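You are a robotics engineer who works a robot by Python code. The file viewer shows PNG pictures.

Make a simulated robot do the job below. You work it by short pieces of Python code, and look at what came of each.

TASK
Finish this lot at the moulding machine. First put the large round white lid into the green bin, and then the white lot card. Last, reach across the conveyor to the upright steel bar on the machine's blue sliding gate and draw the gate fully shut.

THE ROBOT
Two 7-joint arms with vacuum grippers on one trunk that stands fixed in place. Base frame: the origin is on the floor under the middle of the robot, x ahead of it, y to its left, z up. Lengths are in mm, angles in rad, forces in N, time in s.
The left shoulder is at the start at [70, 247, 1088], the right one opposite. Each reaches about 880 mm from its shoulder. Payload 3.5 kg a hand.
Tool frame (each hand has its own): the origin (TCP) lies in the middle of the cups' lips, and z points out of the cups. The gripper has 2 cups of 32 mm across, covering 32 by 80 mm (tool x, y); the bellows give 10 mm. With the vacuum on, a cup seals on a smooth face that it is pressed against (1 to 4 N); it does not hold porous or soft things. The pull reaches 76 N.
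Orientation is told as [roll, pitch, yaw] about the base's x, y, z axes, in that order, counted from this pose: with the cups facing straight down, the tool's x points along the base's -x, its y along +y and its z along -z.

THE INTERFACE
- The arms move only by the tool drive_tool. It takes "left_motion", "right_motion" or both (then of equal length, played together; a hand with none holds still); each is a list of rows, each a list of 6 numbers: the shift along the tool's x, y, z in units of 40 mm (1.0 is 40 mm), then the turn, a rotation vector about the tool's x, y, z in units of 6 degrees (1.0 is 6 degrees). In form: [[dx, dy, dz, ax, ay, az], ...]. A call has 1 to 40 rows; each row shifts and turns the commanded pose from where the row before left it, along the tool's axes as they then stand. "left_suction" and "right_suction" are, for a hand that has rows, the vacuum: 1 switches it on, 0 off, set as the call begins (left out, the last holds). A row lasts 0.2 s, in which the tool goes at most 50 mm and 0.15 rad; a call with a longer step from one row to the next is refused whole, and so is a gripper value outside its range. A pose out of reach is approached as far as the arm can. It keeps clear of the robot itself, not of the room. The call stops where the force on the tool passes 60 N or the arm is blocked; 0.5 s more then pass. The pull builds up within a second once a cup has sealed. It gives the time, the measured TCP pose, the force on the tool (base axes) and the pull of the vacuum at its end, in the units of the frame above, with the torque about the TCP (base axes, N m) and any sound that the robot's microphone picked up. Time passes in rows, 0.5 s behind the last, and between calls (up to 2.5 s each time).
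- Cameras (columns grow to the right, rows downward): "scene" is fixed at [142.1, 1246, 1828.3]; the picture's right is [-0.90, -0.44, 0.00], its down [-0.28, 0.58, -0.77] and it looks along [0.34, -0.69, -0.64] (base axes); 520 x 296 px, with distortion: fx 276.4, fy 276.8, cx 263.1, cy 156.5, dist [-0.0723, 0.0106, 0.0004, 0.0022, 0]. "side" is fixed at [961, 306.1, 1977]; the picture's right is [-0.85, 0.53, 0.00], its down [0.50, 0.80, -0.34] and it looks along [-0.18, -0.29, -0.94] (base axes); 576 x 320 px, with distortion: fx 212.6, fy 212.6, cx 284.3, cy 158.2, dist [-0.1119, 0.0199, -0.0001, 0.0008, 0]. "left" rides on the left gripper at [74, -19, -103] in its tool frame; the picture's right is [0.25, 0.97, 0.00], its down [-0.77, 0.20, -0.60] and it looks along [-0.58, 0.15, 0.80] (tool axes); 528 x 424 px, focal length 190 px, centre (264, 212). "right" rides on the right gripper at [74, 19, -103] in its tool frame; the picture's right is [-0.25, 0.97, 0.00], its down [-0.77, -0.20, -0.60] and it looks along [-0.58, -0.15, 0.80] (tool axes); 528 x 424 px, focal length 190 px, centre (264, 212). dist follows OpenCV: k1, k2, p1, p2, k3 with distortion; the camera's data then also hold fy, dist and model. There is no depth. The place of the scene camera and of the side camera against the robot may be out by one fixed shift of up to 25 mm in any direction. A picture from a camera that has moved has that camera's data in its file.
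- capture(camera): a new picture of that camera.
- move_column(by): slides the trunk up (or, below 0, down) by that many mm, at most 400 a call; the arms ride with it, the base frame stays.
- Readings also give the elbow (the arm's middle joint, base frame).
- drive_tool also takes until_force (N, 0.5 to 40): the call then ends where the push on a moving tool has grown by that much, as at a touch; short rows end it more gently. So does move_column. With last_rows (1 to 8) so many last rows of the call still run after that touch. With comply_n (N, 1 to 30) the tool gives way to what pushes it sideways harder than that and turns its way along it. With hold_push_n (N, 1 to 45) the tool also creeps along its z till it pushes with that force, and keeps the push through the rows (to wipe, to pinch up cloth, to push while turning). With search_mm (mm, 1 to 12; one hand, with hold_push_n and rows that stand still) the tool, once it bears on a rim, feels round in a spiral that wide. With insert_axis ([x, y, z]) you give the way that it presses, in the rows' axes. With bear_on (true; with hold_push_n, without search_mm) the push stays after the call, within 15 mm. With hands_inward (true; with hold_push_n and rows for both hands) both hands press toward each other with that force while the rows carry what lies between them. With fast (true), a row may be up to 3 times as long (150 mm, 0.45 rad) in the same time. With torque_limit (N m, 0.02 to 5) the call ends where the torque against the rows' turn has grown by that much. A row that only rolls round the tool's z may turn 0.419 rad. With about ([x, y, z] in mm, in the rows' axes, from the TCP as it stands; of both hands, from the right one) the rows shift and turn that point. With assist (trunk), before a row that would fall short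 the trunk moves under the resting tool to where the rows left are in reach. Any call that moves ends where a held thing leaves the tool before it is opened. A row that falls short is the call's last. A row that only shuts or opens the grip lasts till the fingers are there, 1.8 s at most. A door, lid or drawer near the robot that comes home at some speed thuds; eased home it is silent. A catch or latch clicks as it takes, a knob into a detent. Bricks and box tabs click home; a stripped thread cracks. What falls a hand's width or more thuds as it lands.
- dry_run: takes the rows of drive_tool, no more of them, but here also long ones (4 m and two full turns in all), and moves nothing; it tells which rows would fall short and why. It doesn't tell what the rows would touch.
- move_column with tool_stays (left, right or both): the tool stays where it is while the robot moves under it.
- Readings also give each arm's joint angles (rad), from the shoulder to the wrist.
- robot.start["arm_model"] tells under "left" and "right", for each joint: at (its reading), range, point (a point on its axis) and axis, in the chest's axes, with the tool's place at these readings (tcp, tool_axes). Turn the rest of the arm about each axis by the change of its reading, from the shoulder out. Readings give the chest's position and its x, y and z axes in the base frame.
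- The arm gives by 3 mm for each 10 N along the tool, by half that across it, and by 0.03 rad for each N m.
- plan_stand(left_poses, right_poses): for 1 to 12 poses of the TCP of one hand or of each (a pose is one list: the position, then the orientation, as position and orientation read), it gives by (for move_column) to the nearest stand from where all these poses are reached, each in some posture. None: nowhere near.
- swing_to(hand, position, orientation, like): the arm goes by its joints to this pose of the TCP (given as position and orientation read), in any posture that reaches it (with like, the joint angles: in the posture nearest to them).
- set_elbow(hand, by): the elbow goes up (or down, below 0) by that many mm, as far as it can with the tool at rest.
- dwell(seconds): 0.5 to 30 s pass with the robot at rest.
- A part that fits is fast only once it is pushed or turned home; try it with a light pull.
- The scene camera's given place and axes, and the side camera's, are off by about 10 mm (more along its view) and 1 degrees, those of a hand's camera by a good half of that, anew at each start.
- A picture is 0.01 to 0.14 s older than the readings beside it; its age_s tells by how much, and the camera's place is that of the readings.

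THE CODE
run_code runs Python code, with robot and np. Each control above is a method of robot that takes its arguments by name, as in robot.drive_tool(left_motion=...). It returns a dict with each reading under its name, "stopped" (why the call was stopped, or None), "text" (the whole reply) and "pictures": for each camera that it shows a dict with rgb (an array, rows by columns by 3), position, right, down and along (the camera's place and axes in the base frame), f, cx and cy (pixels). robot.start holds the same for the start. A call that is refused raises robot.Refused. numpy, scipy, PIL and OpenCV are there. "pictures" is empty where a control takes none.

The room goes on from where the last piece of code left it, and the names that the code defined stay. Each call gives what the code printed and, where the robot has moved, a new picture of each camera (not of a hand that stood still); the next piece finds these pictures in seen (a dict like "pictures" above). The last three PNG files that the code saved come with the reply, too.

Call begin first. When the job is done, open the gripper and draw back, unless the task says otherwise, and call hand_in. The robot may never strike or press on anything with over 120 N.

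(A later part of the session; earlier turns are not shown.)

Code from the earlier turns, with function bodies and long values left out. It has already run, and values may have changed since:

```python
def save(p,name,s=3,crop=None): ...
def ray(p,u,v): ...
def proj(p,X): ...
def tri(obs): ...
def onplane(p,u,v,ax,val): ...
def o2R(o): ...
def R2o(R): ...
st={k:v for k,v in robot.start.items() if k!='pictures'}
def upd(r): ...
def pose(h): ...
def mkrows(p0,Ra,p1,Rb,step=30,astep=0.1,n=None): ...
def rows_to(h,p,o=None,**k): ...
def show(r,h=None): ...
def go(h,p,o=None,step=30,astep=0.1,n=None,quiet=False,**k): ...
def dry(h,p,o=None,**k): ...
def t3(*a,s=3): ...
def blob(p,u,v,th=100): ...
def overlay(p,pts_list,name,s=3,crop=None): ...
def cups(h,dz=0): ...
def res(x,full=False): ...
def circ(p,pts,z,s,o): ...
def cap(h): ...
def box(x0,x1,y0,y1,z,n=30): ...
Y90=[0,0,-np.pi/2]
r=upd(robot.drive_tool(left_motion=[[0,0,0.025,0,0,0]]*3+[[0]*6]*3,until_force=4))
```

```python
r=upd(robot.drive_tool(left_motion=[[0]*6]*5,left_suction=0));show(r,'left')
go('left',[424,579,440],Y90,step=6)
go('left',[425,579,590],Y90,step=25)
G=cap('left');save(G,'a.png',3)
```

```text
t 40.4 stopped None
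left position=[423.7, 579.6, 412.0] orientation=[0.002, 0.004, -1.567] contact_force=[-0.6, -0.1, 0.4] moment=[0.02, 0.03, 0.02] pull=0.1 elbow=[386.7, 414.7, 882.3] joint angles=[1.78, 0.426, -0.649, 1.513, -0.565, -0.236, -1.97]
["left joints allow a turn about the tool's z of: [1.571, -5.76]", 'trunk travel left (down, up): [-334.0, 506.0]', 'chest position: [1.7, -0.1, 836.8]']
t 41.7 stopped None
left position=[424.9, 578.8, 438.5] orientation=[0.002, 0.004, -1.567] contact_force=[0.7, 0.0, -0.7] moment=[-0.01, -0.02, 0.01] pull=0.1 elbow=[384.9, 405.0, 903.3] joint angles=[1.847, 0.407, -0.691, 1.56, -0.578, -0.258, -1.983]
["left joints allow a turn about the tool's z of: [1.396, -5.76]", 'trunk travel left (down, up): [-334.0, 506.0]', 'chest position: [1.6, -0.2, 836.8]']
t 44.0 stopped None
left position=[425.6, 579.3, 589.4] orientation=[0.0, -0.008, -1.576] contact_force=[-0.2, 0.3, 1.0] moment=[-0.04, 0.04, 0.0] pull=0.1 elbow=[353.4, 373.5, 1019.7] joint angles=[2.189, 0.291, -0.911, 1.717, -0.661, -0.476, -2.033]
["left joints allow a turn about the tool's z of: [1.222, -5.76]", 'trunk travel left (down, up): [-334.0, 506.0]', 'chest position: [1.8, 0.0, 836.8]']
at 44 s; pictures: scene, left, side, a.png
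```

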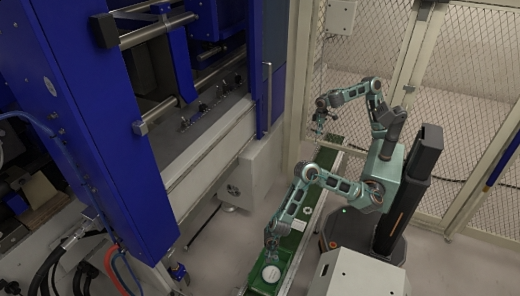

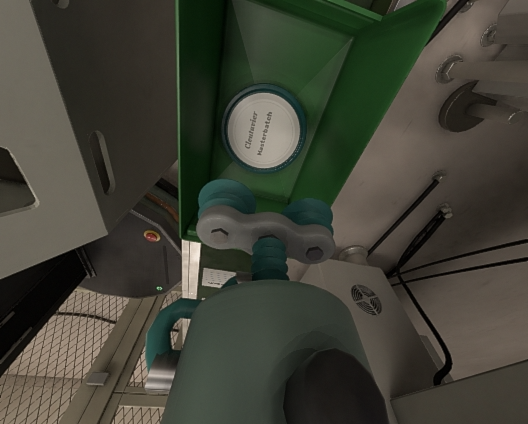

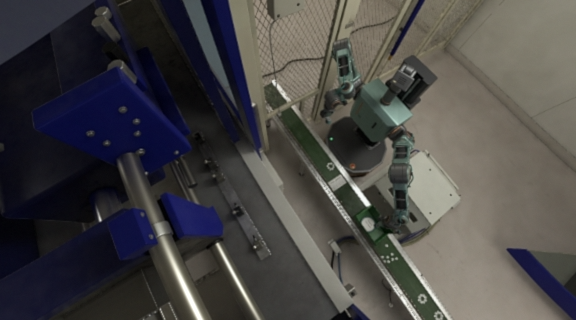

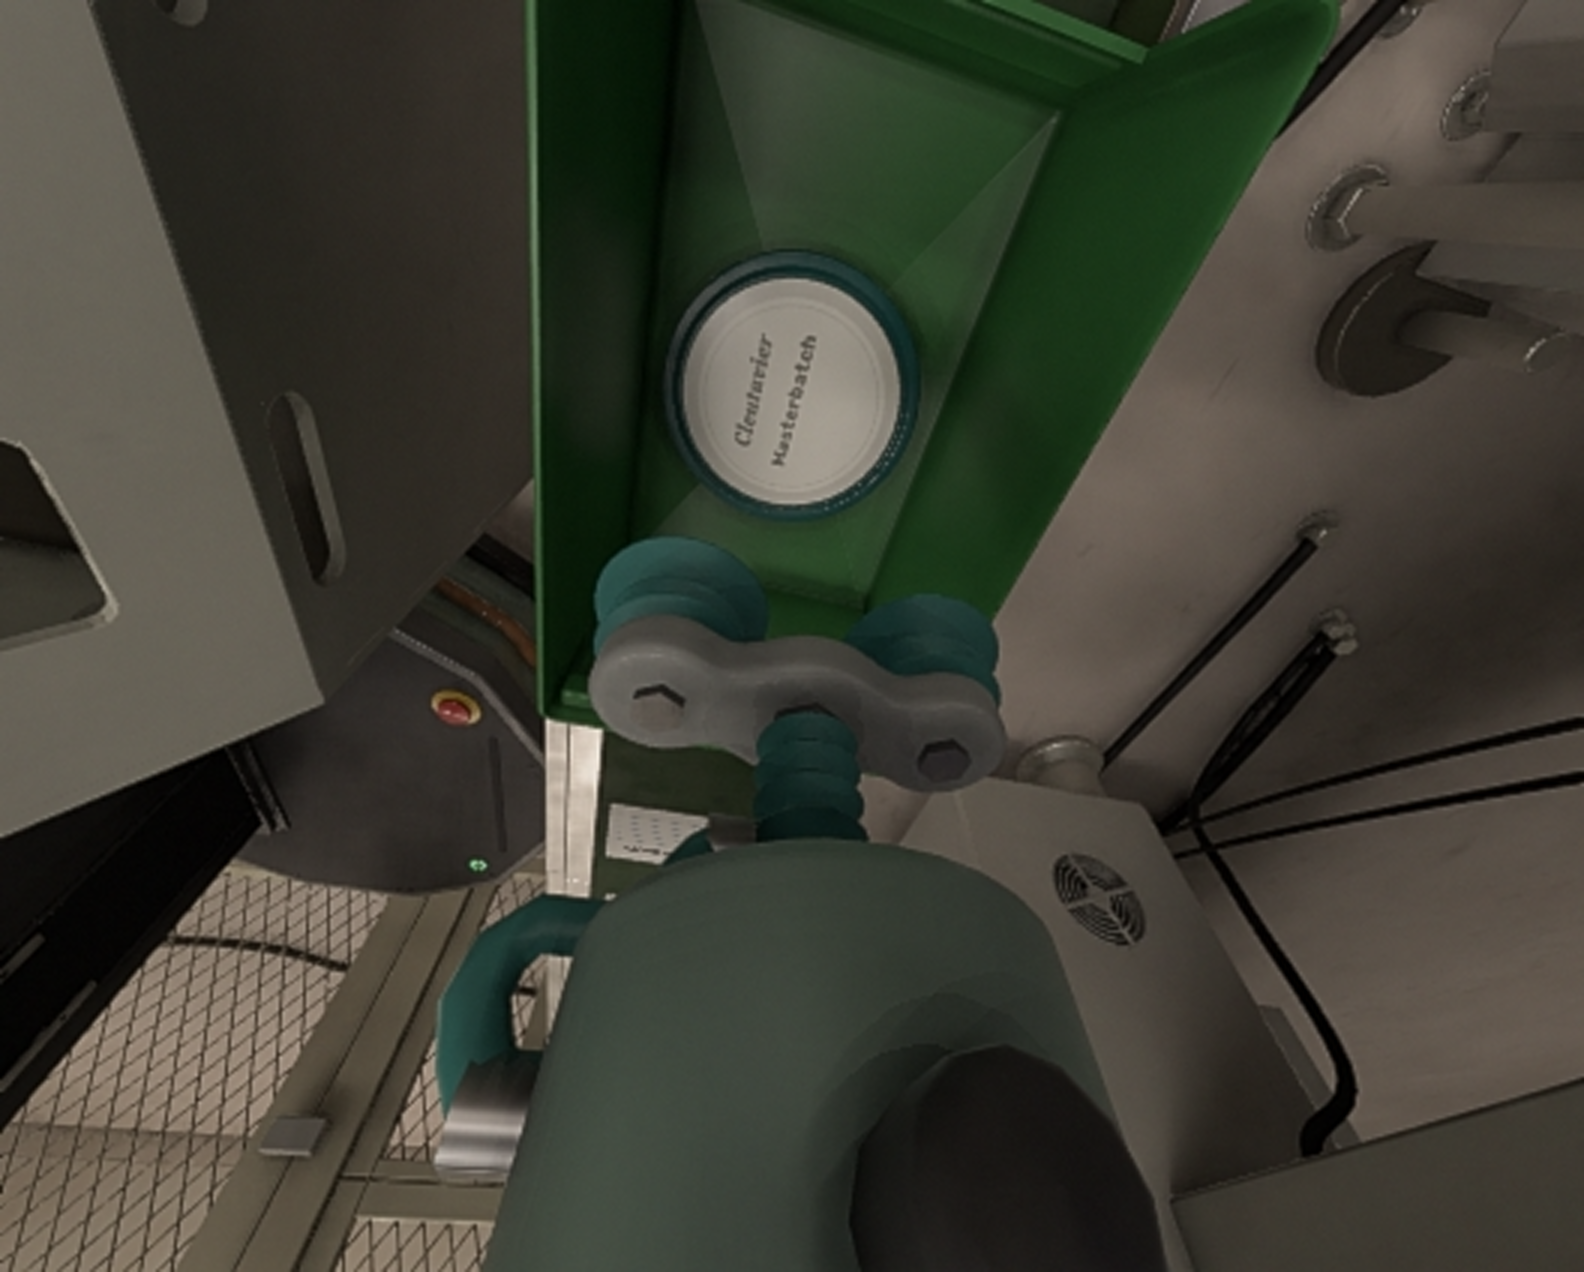

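```python
Y45=[0,0,-np.radians(45)]
go('left',[424.4,204,590],Y45,step=30)
go('left',[424.4,204,440],Y45,step=20)
H=cap('left');overlay(H,[cups('left',st['left_position'][2]-402),box(360.6,488.2,165,242.7,402)],'a.png',3)
```

```text
t 47.7 stopped None
left position=[423.0, 201.6, 589.5] orientation=[0.002, 0.0, -0.786] contact_force=[0.6, -0.4, 0.8] moment=[0.01, 0.0, -0.01] pull=0.1 elbow=[313.2, 185.9, 1093.2] joint angles=[2.477, -0.173, 0.016, 2.231, -0.127, -0.234, -0.637]
["left joints allow a turn about the tool's z of: [1.745, -3.665]", 'trunk travel left (down, up): [-334.0, 506.0]', 'chest position: [1.8, -0.2, 836.3]']
t 49.8 stopped None
left position=[426.6, 206.5, 440.3] orientation=[0.002, 0.0, -0.786] contact_force=[-0.2, 0.0, -0.7] moment=[0.01, 0.0, -0.01] pull=0.0 elbow=[401.6, 186.6, 963.5] joint angles=[2.023, -0.171, -0.017, 2.042, -0.089, 0.024, -0.642]
["left joints allow a turn about the tool's z of: [1.92, -3.84]", 'trunk travel left (down, up): [-334.0, 506.0]', 'chest position: [1.6, -0.3, 836.3]']
at 50 s; pictures: scene, left, side, a.png
```

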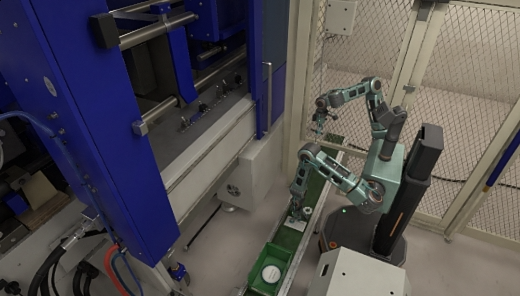

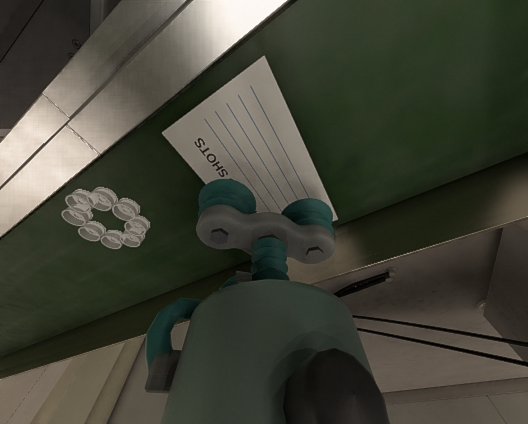

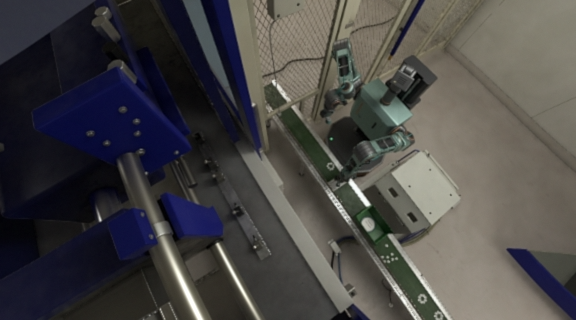

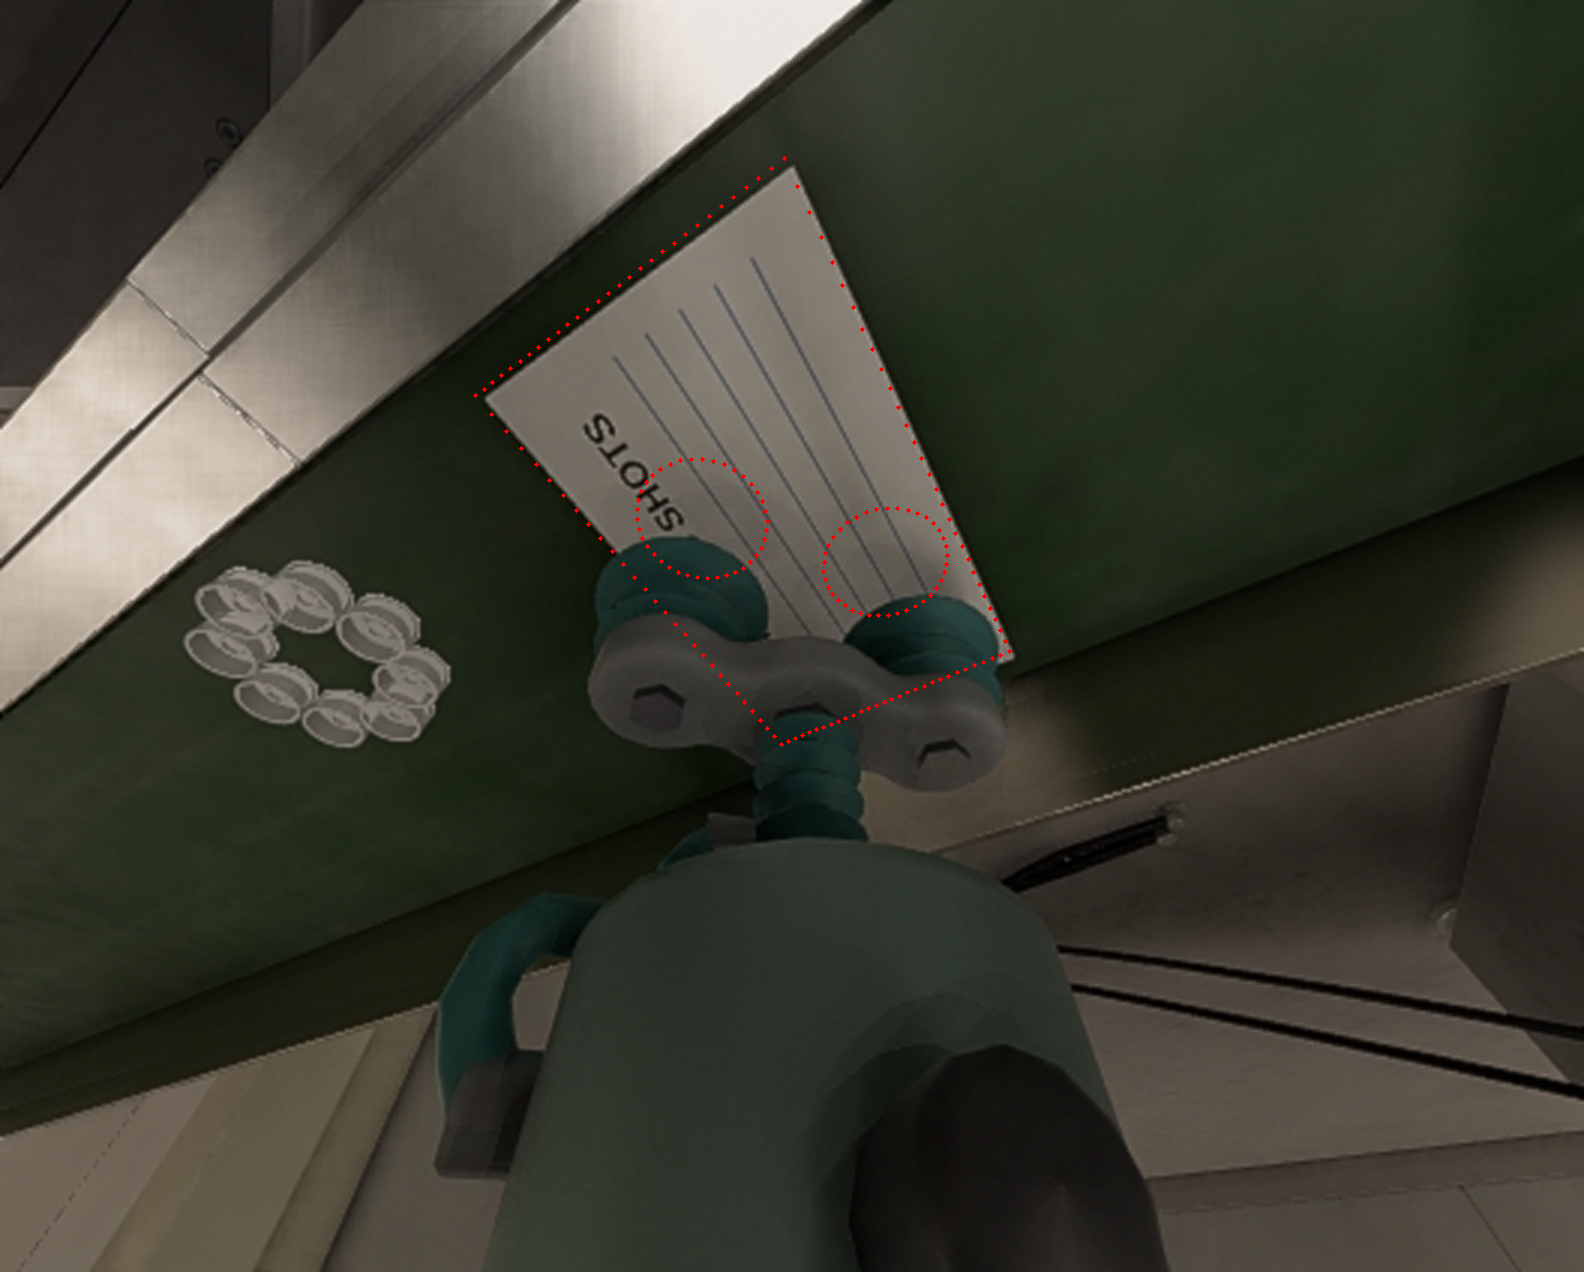

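```python
go('left',[425.5,204.5,415],Y45,step=8)
r=go('left',[425.5,204.5,391],Y45,step=2,until_force=2.5)
save(cap('left'),'a.png',4,(120,60,420,330))
```

```text
t 50.8 stopped None
left position=[424.5, 204.0, 414.8] orientation=[0.003, 0.004, -0.787] contact_force=[0.6, -0.8, -1.4] moment=[-0.01, 0.01, -0.02] pull=0.1 elbow=[408.4, 184.6, 939.4] joint angles=[1.951, -0.176, -0.019, 2.002, -0.08, 0.056, -0.634]
["left joints allow a turn about the tool's z of: [1.745, -3.84]", 'trunk travel left (down, up): [-334.0, 506.0]', 'chest position: [1.8, -0.2, 836.3]']
t 53.4 stopped stopped in row 10 (left hand): the force on the tool changed by as much as was asked; the commanded pose now lies on the row's line, as far along as the tool got
left position=[424.3, 203.9, 399.3] orientation=[0.002, 0.0, -0.786] contact_force=[-0.1, -0.6, 1.9] moment=[0.02, -0.03, 0.01] pull=0.0 elbow=[414.3, 187.5, 923.5] joint angles=[1.904, -0.175, -0.023, 1.969, -0.077, 0.068, -0.634]
["left joints allow a turn about the tool's z of: [2.443, -4.014]", 'trunk travel left (down, up): [-333.0, 507.0]', 'chest position: [1.7, -0.2, 836.3]', "stopped in row 10 (left hand): the force on the tool changed by as much as was asked; the commanded pose now lies on the row's line, as far along as the tool got"]
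at 53 s; pictures: scene, left, side, a.png
```

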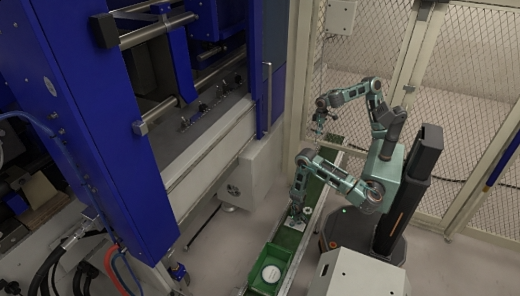

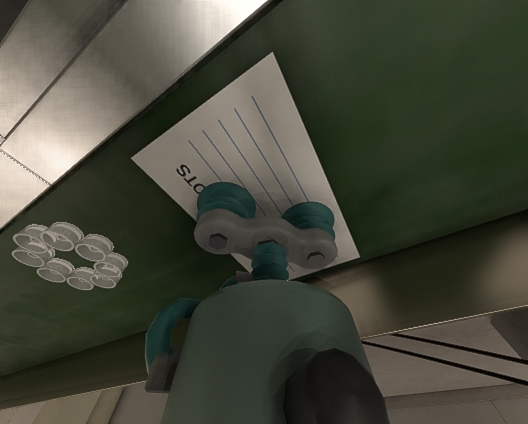

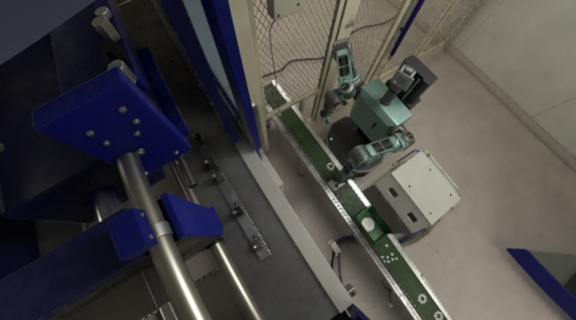

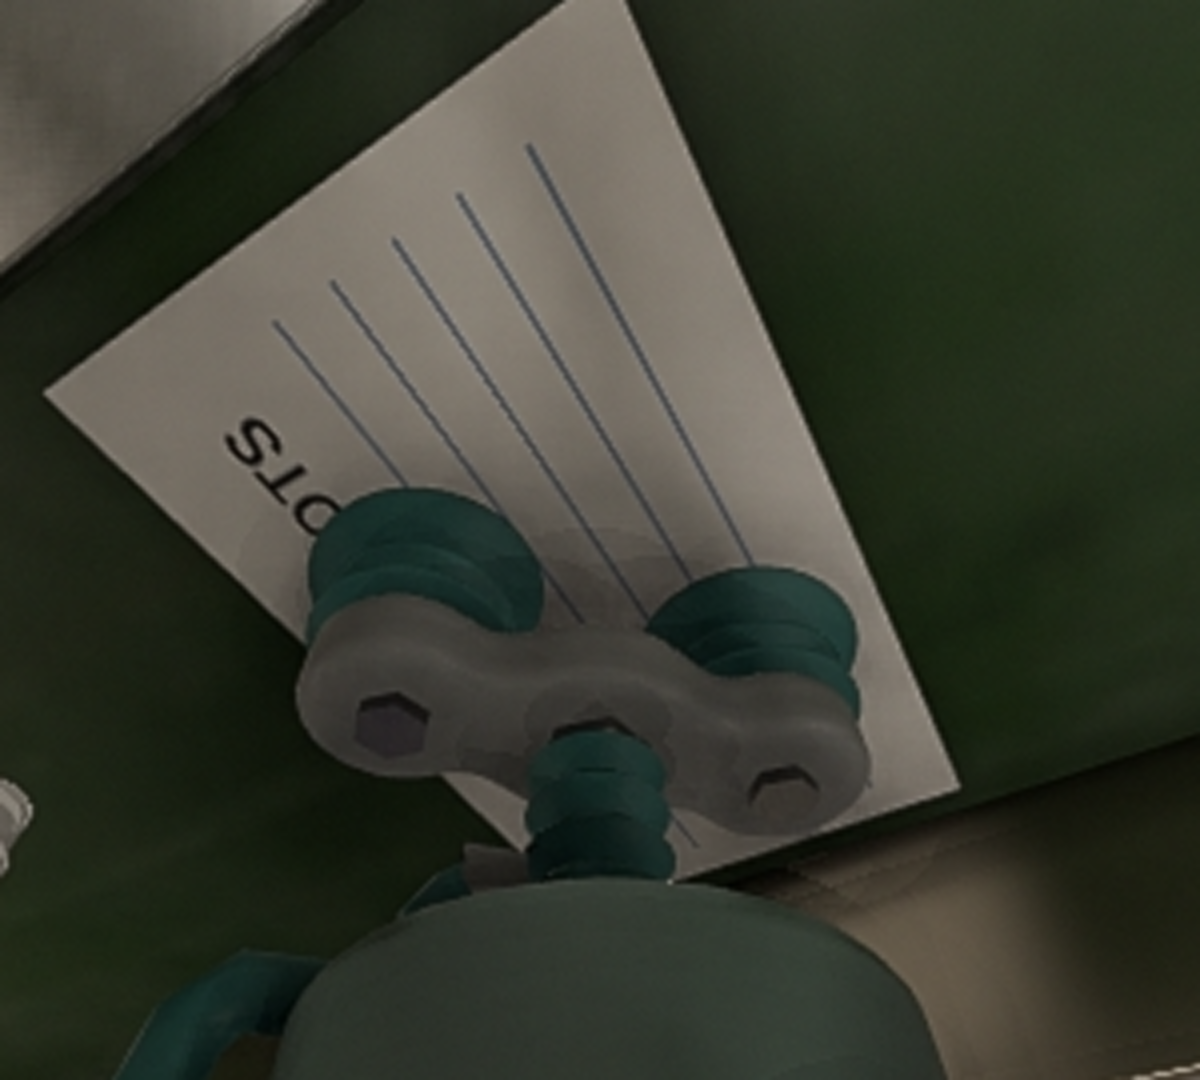

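```python
r=upd(robot.drive_tool(left_motion=[[0,0,0.015,0,0,0]]+[[0]*6]*4,left_suction=1));show(r,'left')
if r['left_pull']>20:
    go('left',[424.5,204,450],Y45,step=7)
```

```text
t 55.0 stopped None
left position=[424.0, 205.6, 398.9] orientation=[-0.007, 0.003, -0.785] contact_force=[-0.2, -0.7, 3.4] moment=[-0.04, 0.01, -0.01] pull=11.3 elbow=[412.5, 186.8, 922.1] joint angles=[1.902, -0.169, -0.023, 1.963, -0.08, 0.058, -0.637]
["left joints allow a turn about the tool's z of: [2.443, -4.014]", 'trunk travel left (down, up): [-333.0, 507.0]', 'chest position: [1.6, -0.3, 836.3]']
at 55 s; pictures: scene, left, side
```

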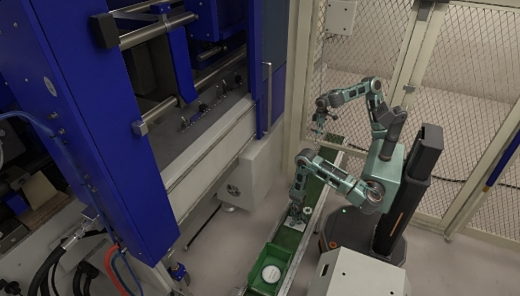

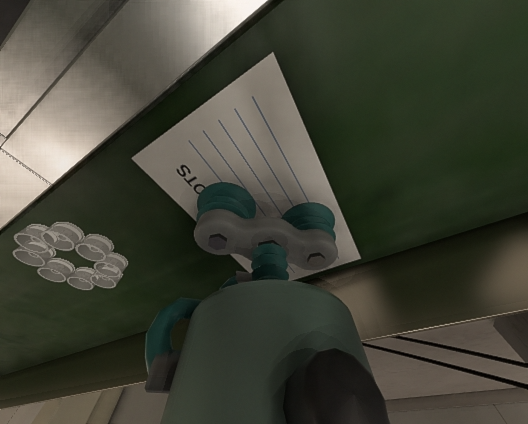

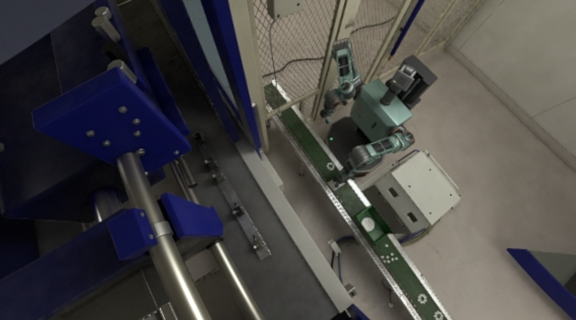

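```python
r=upd(robot.dwell(seconds=1));show(r,'left')
go('left',[424.3,204.5,415],Y45,step=3)
```

```text
t 56.0 stopped None
left position=[424.0, 205.6, 398.9] orientation=[-0.007, 0.003, -0.785] contact_force=[0.6, -0.5, 1.7] moment=[0.01, 0.01, -0.02] pull=10.9 elbow=[412.5, 186.8, 922.1] joint angles=[1.902, -0.169, -0.023, 1.963, -0.08, 0.058, -0.637]
['trunk travel left (down, up): [-333.0, 507.0]', 'chest position: [1.6, -0.3, 836.3]']
t 57.5 stopped None
left position=[424.2, 203.1, 412.9] orientation=[0.001, 0.001, -0.785] contact_force=[-0.1, -0.6, 0.2] moment=[0.01, -0.02, 0.0] pull=11.5 elbow=[408.1, 186.6, 935.8] joint angles=[1.946, -0.176, -0.017, 1.997, -0.079, 0.056, -0.634]
["left joints allow a turn about the tool's z of: [1.745, -3.84]", 'trunk travel left (down, up): [-333.0, 507.0]', 'chest position: [1.7, -0.2, 836.3]']
at 58 s; pictures: scene, left, side
```

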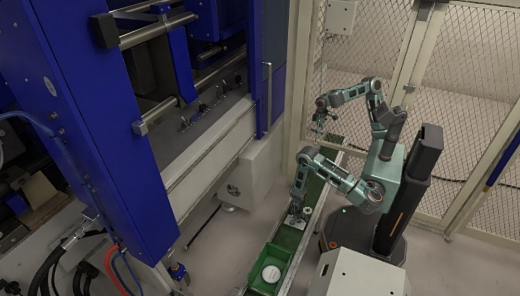

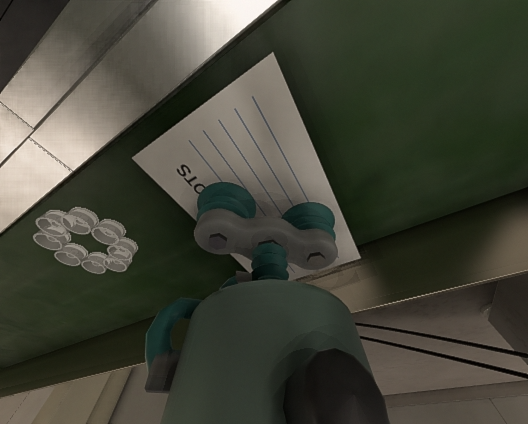

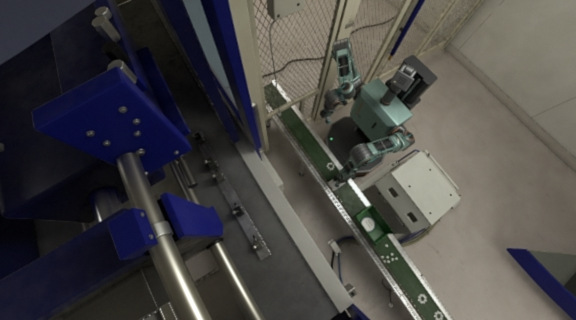

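```python
Y120=[0,0,-np.radians(121)]
r=go('left',[424.3,204,480],Y45,step=8)
r=go('left',[424.3,204,580],Y45,step=15)
assert r['left_pull']>5
r=go('left',[425,577,580],Y120,step=15,astep=0.06)
assert r['left_pull']>5
r=go('left',[425,577,550],Y120,step=10)
H=cap('left');overlay(H,[box(352,498,469.5,710,526)],'a.png',3)
pp,Rm=pose('left')
print([onplane(H,u,v,2,pp[2]+3) for u,v in[(132,158),(273,52.5),(360,259)]])
```

```text
t 59.7 stopped None
left position=[425.4, 204.0, 481.1] orientation=[0.001, -0.009, -0.786] contact_force=[0.7, 0.7, -0.2] moment=[0.01, 0.02, -0.01] pull=10.7 elbow=[382.2, 185.9, 1002.4] joint angles=[2.145, -0.168, -0.005, 2.117, -0.101, -0.016, -0.646]
["left joints allow a turn about the tool's z of: [1.92, -3.84]", 'trunk travel left (down, up): [-333.0, 507.0]', 'chest position: [1.6, -0.3, 836.3]']
t 61.5 stopped None
left position=[423.1, 205.2, 580.9] orientation=[0.003, 0.0, -0.784] contact_force=[-0.1, -0.1, 0.2] moment=[0.0, 0.03, -0.02] pull=11.2 elbow=[320.0, 186.1, 1090.2] joint angles=[2.449, -0.162, 0.014, 2.229, -0.117, -0.208, -0.646]
["left joints allow a turn about the tool's z of: [1.745, -3.665]", 'trunk travel left (down, up): [-333.0, 507.0]', 'chest position: [1.6, -0.3, 836.3]']
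t 67.0 stopped None
left position=[423.2, 576.7, 579.0] orientation=[0.0, 0.003, -2.106] contact_force=[-1.2, 0.8, 1.2] moment=[-0.03, -0.02, 0.0] pull=10.8 elbow=[333.7, 396.5, 1031.7] joint angles=[2.274, 0.37, -0.766, 1.747, -0.417, -0.485, -2.669]
["left joints allow a turn about the tool's z of: [0.524, -6.283]", 'trunk travel left (down, up): [-333.0, 507.0]', 'chest position: [1.7, -0.1, 836.3]']
t 68.0 stopped None
left position=[424.7, 577.9, 551.1] orientation=[-0.008, -0.005, -2.116] contact_force=[-0.4, 0.1, -0.3] moment=[-0.02, -0.02, 0.01] pull=11.4 elbow=[342.7, 405.1, 1005.5] joint angles=[2.201, 0.396, -0.728, 1.717, -0.417, -0.449, -2.665]
["left joints allow a turn about the tool's z of: [0.524, -6.283]", 'trunk travel left (down, up): [-333.0, 507.0]', 'chest position: [1.6, -0.2, 836.3]']
[array([374.5, 627.8, 554.1]), array([449. , 645.9, 554.1]), array([479.1, 519.7, 554.1])]
at 68 s; pictures: scene, left, side, a.png
```

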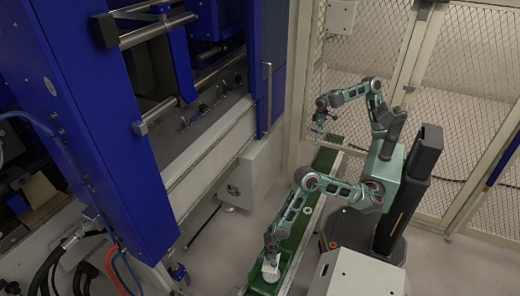

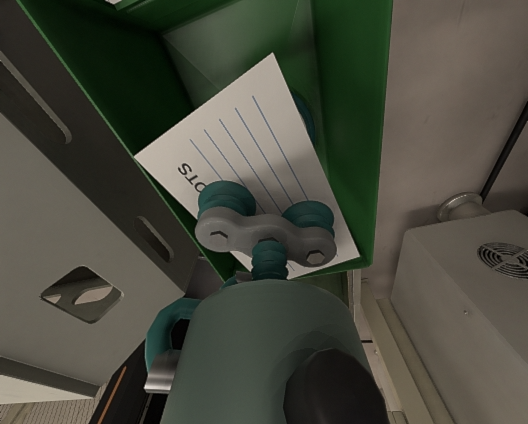

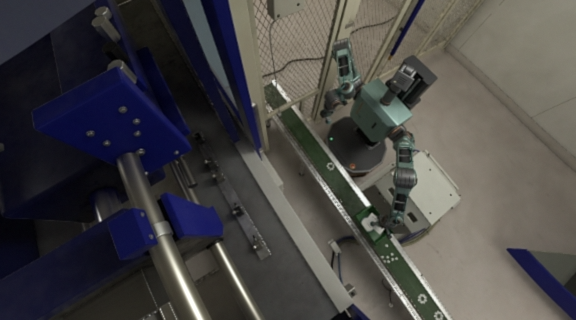

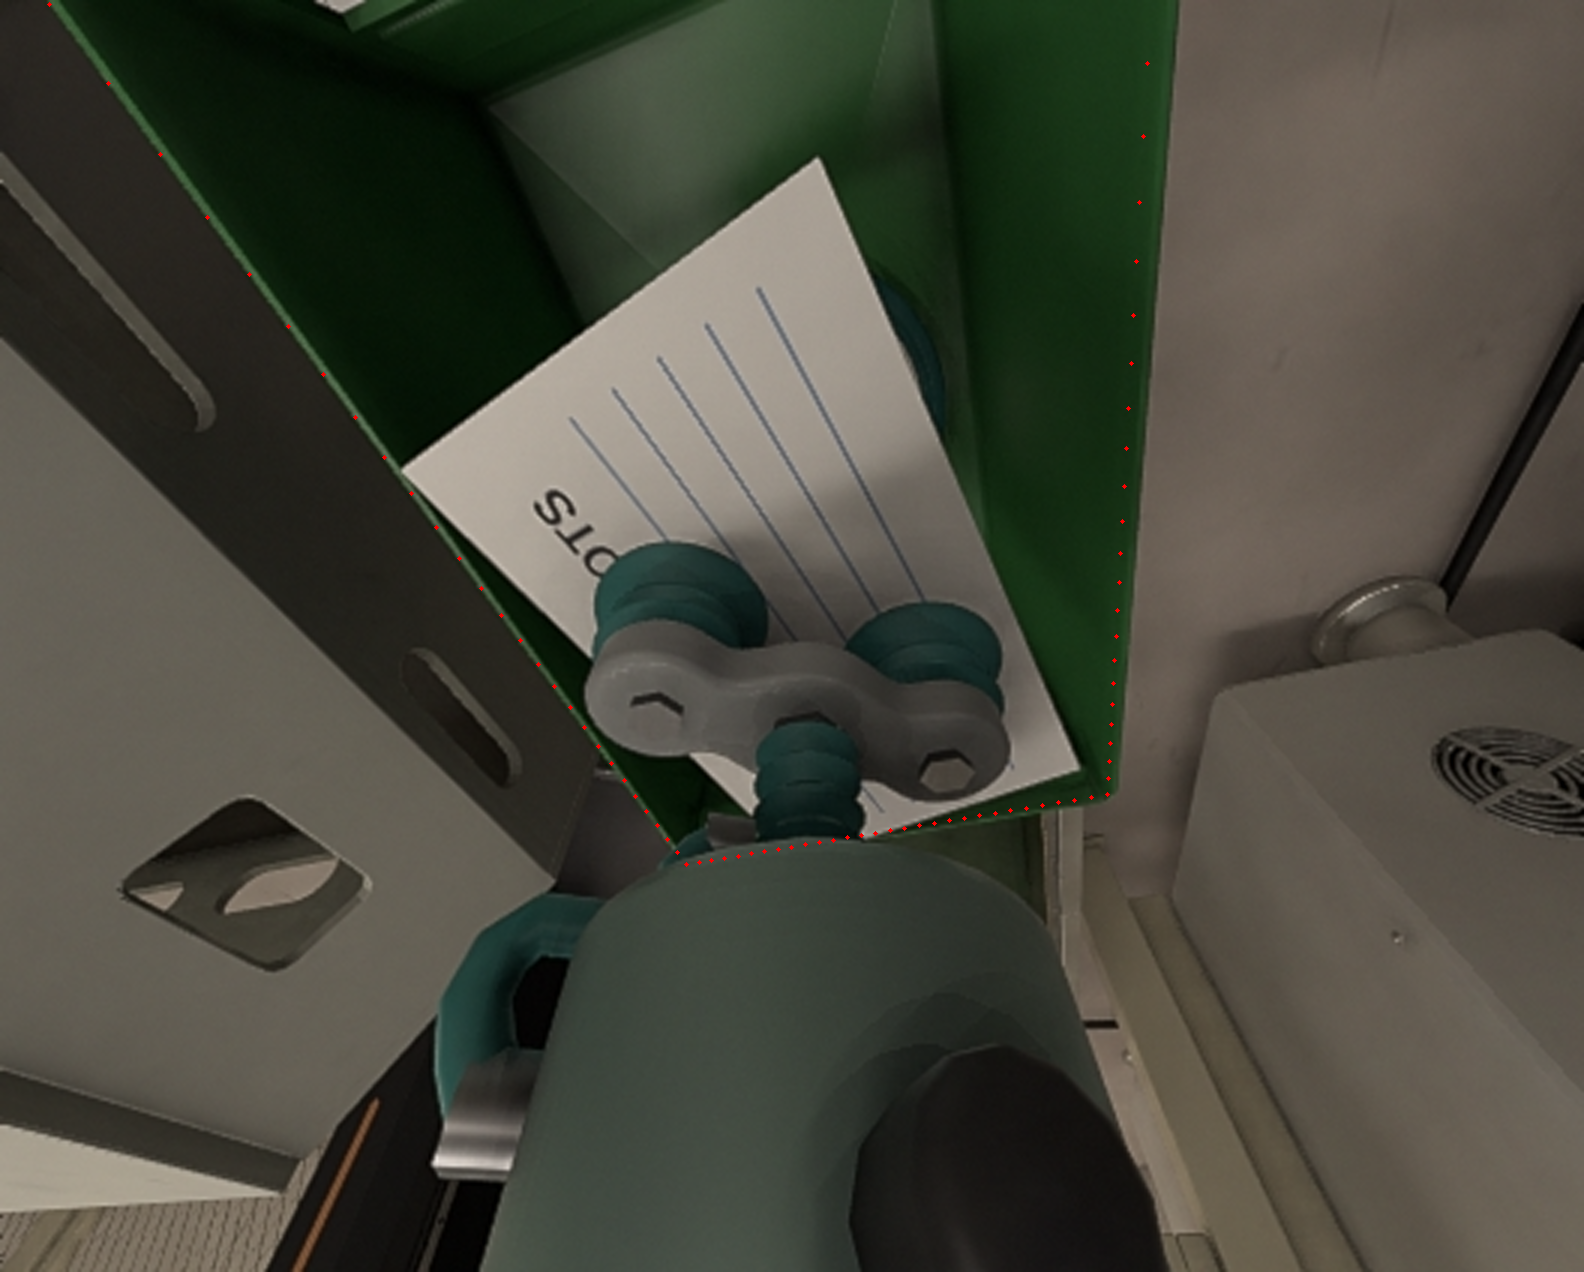

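```python
r=go('left',[424.5,578,490],Y120,step=5,until_force=3)
if not r['stopped']:
    r=go('left',[424.5,578,432],Y120,step=5,until_force=3)
if not r['stopped']:
    r=go('left',[424.5,578,406],Y120,step=1.5,until_force=2.5)
```

```text
t 70.9 stopped None
left position=[425.5, 577.9, 489.1] orientation=[0.002, -0.004, -2.109] contact_force=[-0.5, 0.2, -0.3] moment=[-0.01, 0.03, -0.01] pull=11.4 elbow=[358.2, 422.2, 958.8] joint angles=[2.054, 0.45, -0.649, 1.653, -0.414, -0.358, -2.644]
["left joints allow a turn about the tool's z of: [0.698, -6.283]", 'trunk travel left (down, up): [-333.0, 507.0]', 'chest position: [1.8, 0.0, 836.3]']
t 73.8 stopped None
left position=[424.9, 577.5, 431.2] orientation=[0.004, 0.004, -2.106] contact_force=[-0.6, 0.7, 0.1] moment=[0.0, 0.01, 0.0] pull=10.7 elbow=[367.4, 433.2, 913.5] joint angles=[1.915, 0.501, -0.557, 1.574, -0.389, -0.291, -2.635]
["left joints allow a turn about the tool's z of: [0.873, -6.283]", 'trunk travel left (down, up): [-333.0, 507.0]', 'chest position: [0.4, 1.1, 835.7]']
t 76.9 stopped stopped in row 13 (left hand): the force on the tool changed by as much as was asked; the commanded pose now lies on the row's line, as far along as the tool got
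left position=[425.4, 577.3, 414.1] orientation=[0.0, 0.005, -2.114] contact_force=[0.5, 0.6, 1.7] moment=[0.02, 0.01, -0.01] pull=11.3 elbow=[369.9, 435.0, 897.6] joint angles=[1.862, 0.506, -0.532, 1.538, -0.389, -0.279, -2.627]
["left joints allow a turn about the tool's z of: [0.873, -6.283]", 'trunk travel left (down, up): [-332.0, 508.0]', 'chest position: [0.4, 0.9, 835.7]', "stopped in row 13 (left hand): the force on the tool changed by as much as was asked; the commanded pose now lies on the row's line, as far along as the tool got"]
at 77 s; pictures: scene, left, side
```

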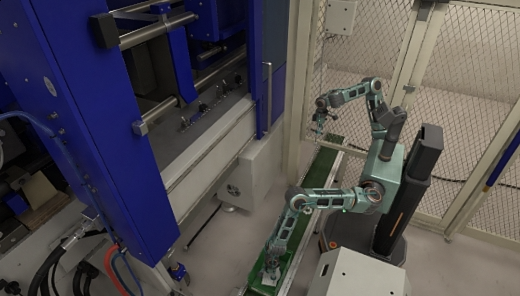

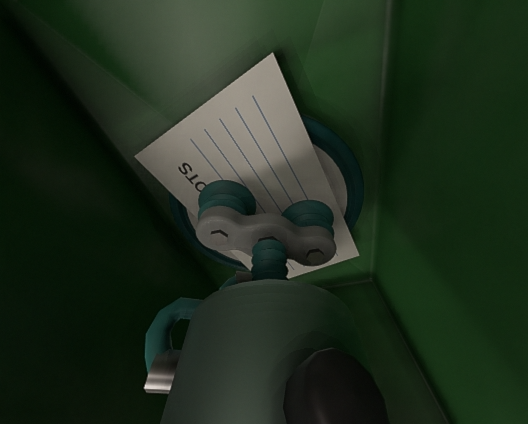

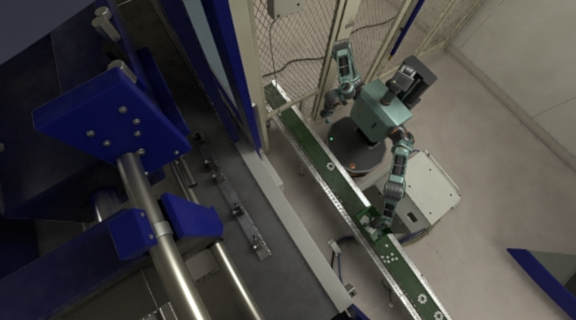

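```python
r=upd(robot.drive_tool(left_motion=[[0]*6]*5,left_suction=0));show(r,'left')
go('left',[425,577.5,440],Y120,step=5)
go('left',[425,578,600],Y120,step=25)
```

```text
t 78.6 stopped None
left position=[426.3, 576.6, 414.0] orientation=[0.0, 0.005, -2.114] contact_force=[1.0, -0.2, 0.4] moment=[0.01, 0.0, -0.01] pull=0.0 elbow=[369.7, 431.3, 897.7] joint angles=[1.862, 0.504, -0.532, 1.539, -0.387, -0.279, -2.625]
["left joints allow a turn about the tool's z of: [0.873, -6.283]", 'trunk travel left (down, up): [-332.0, 508.0]', 'chest position: [0.4, 1.0, 835.7]']
t 80.3 stopped None
left position=[424.3, 578.7, 441.3] orientation=[-0.006, -0.002, -2.115] contact_force=[-0.6, 0.0, 0.1] moment=[-0.01, 0.0, 0.0] pull=0.0 elbow=[367.7, 429.5, 917.5] joint angles=[1.932, 0.489, -0.579, 1.58, -0.4, -0.312, -2.637]
["left joints allow a turn about the tool's z of: [0.873, -6.283]", 'trunk travel left (down, up): [-332.0, 508.0]', 'chest position: [0.4, 1.1, 835.7]']
t 82.1 stopped None
left position=[423.6, 579.1, 600.1] orientation=[0.008, -0.001, -2.111] contact_force=[0.6, 0.5, -0.9] moment=[0.0, -0.02, -0.01] pull=0.0 elbow=[324.7, 388.6, 1041.0] joint angles=[2.318, 0.356, -0.796, 1.754, -0.433, -0.524, -2.674]
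["left joints allow a turn about the tool's z of: [0.524, -6.283]", 'trunk travel left (down, up): [-332.0, 508.0]', 'chest position: [0.5, 1.0, 836.1]']
at 82 s; pictures: scene, left, side
```

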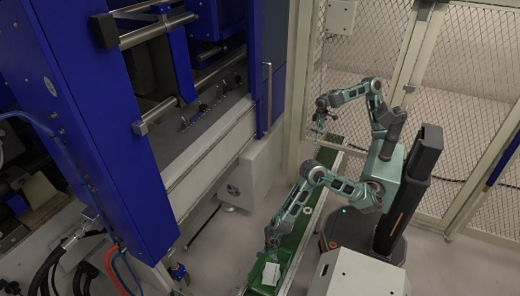

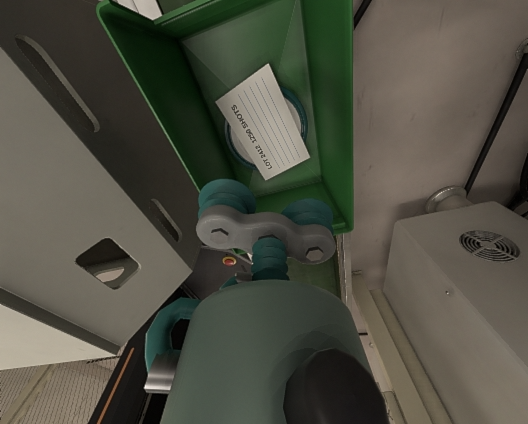

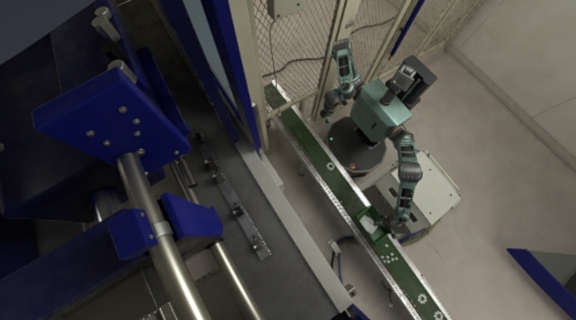

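```python
go('left',[400,480,760],[0,0,0],step=25)
r=upd(robot.move_column(by=200));show(r)
def toolR(zdir,xdir):
    z=np.array(zdir,float);z/=np.linalg.norm(z)
    x=np.array(xdir,float);x-=z*(x@z);x/=np.linalg.norm(x)
    return np.c_[x,np.cross(z,x),z]
for xd in([0,0,-1],[0,0,1],[0,1,0],[0,-1,0]):
    Rt=toolR([1,0,0],xd);print(xd,R2o(Rt).round(2))
    dry('right',[600,-200,1000],Rt)
    dry('left',[600,300,1000],Rt)
```

```text
t 86.9 stopped None
left position=[401.3, 479.1, 760.9] orientation=[0.005, -0.001, 0.005] contact_force=[0.0, 0.0, 0.2] moment=[-0.02, -0.01, 0.0] pull=0.0 elbow=[185.0, 330.2, 1164.0] joint angles=[2.875, 0.195, -0.572, 2.023, 0.026, -0.785, -0.616]
["left joints allow a turn about the tool's z of: [2.618, -3.665]", 'trunk travel left (down, up): [-332.0, 508.0]', 'chest position: [0.4, 0.9, 835.6]']
t 89.8 stopped None
left position=[399.7, 479.9, 959.5] orientation=[0.005, -0.001, 0.004] contact_force=[-0.8, -0.5, 0.6] moment=[0.02, -0.01, -0.01] pull=0.1 elbow=[188.4, 333.9, 1360.3] joint angles=[2.882, 0.199, -0.567, 2.023, 0.038, -0.791, -0.621]
right position=[429.2, -99.7, 1117.7] orientation=[-0.001, 0.001, 0.002] contact_force=[0.0, 0.6, -0.3] moment=[0.01, -0.04, -0.03] pull=0.0 elbow=[219.4, -298.5, 1354.9] joint angles=[2.758, 0.222, 1.005, 1.716, 1.213, -1.1, -0.22]
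['trunk travel left (down, up): [-532.0, 308.0]', 'chest position: [1.0, -0.2, 1032.5]']
solution.py:74: UserWarning: Gimbal lock detected. Setting third angle to zero since it is not possible to uniquely determine all angles.
[0, 0, -1] [ 0.   -1.57  0.  ]
every row is in reach
every row is in reach
[0, 0, 1] [3.14 1.57 0.  ]
right hand would fall short: row 23, 24, 25, 26, 27, 28, 29, 30, 31, 32 (row 23: the arm would meet the robot's body; short by 7.0 mm and 0.105 rad; another posture of the arm reaches the last pose; with assist the robot looks for a place from which the rows are in reach)
left hand would fall short: row 31, 32 (row 31: the arm would meet the robot's body; short by 7.0 mm and 0.07 rad; another posture of the arm reaches the last pose; with assist the robot looks for a place from which the rows are in reach)
[0, 1, 0] [ 1.57  0.   -1.57]
every row is in reach
every row is in reach
[0, -1, 0] [-1.57  0.    1.57]
every row is in reach
every row is in reach
at 90 s; pictures: scene, right, left, side
```

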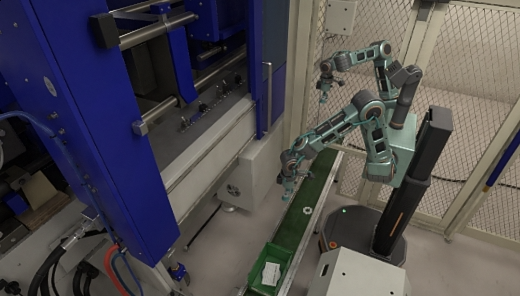

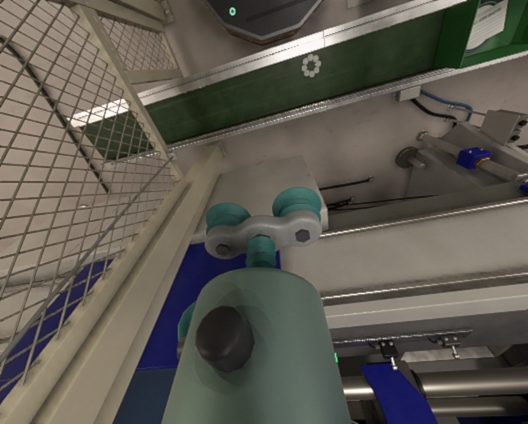

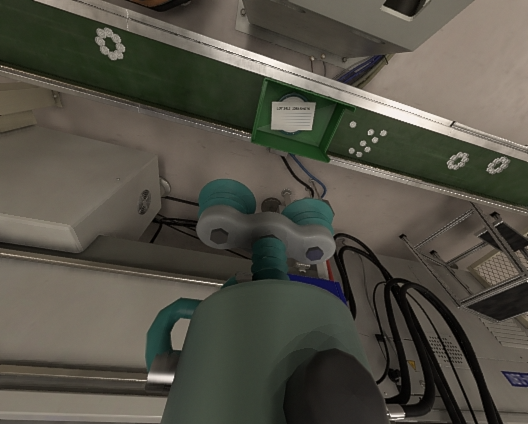

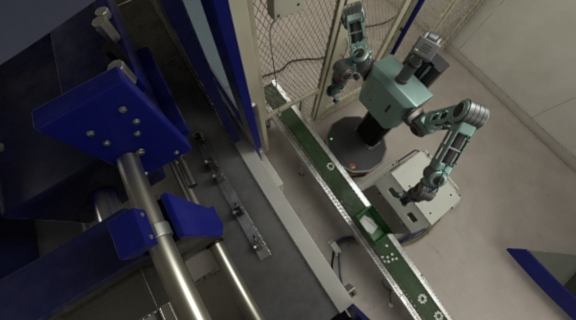

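```python
go('right',[560,-110,1050],[0,-0.7,0],step=25,astep=0.08)
print(st['right_elbow'])
go('left',[560,430,980],[0,-0.7,0],step=25,astep=0.08)
RA=cap('right');LA=cap('left')
```

```text
t 92.1 stopped None
right position=[560.2, -111.6, 1049.5] orientation=[0.0, -0.699, -0.003] contact_force=[0.4, -0.7, 0.3] moment=[0.01, 0.0, -0.05] pull=0.1 elbow=[258.0, -324.8, 1328.9] joint angles=[2.621, 0.288, 0.946, 1.967, 0.972, -0.122, 0.038]
["right joints allow a turn about the tool's z of: [2.967, -3.142]", 'trunk travel left (down, up): [-532.0, 308.0]', 'chest position: [1.2, -0.4, 1032.6]']
[258.0, -324.8, 1328.9]
t 94.5 stopped None
left position=[559.9, 429.3, 979.4] orientation=[-0.013, -0.699, 0.01] contact_force=[1.0, 0.6, -0.8] moment=[0.0, 0.0, 0.04] pull=0.1 elbow=[194.3, 374.9, 1344.3] joint angles=[2.855, 0.342, -0.344, 2.014, -0.112, -0.112, -0.449]
["left joints allow a turn about the tool's z of: [2.793, -3.665]", 'trunk travel left (down, up): [-532.0, 308.0]', 'chest position: [1.0, -0.2, 1032.6]']
at 95 s; pictures: scene, right, left, side
```

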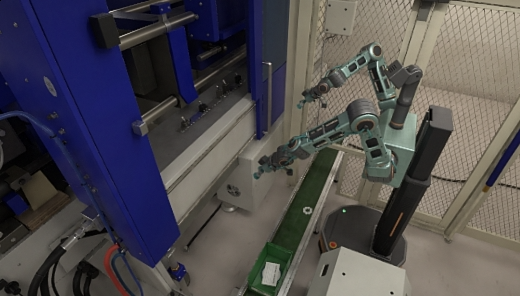

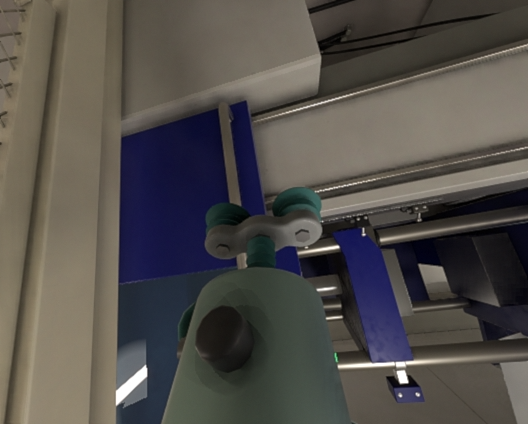

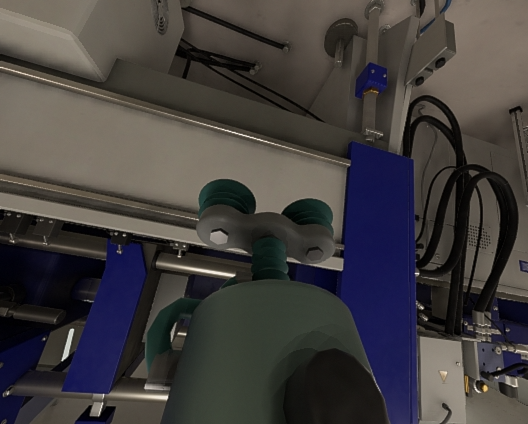

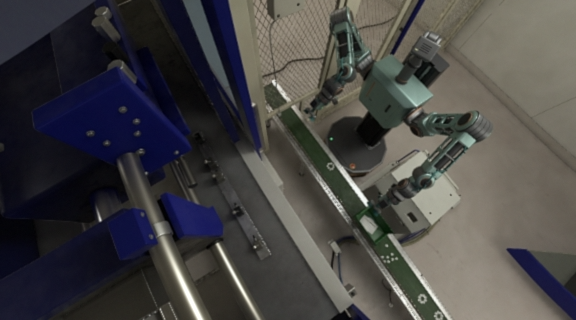

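```python
go('right',[620,-200,1020],[0,-1.3,0],step=25,astep=0.08);RB=cap('right')
go('left',[620,200,980],[0,-1.3,0],step=25,astep=0.08);LB=cap('left')
save(RA,'a.png',3);save(RB,'b.png',3);save(LB,'c.png',3)
```

```text
t 96.7 stopped None
right position=[620.1, -200.1, 1020.8] orientation=[-0.006, -1.301, 0.009] contact_force=[-0.1, -0.2, 0.1] moment=[-0.01, -0.01, 0.02] pull=0.0 elbow=[289.5, -393.9, 1276.2] joint angles=[2.473, 0.483, 0.712, 2.176, 0.771, 0.843, -0.084]
["right joints allow a turn about the tool's z of: [3.316, -3.316]", 'trunk travel left (down, up): [-532.0, 308.0]', 'chest position: [-0.3, 0.4, 1036.3]']
t 99.2 stopped None
left position=[622.0, 198.0, 979.5] orientation=[0.01, -1.298, -0.014] contact_force=[0.5, 0.5, 0.0] moment=[-0.03, 0.01, 0.0] pull=0.1 elbow=[278.2, 202.9, 1324.7] joint angles=[2.602, -0.113, 0.145, 2.194, 0.262, 0.876, 0.272]
["left joints allow a turn about the tool's z of: [0.698, -3.142]", 'trunk travel left (down, up): [-532.0, 308.0]', 'chest position: [-0.1, -0.4, 1034.5]']
at 99 s; pictures: scene, right, left, side, a.png, b.png, c.png
```

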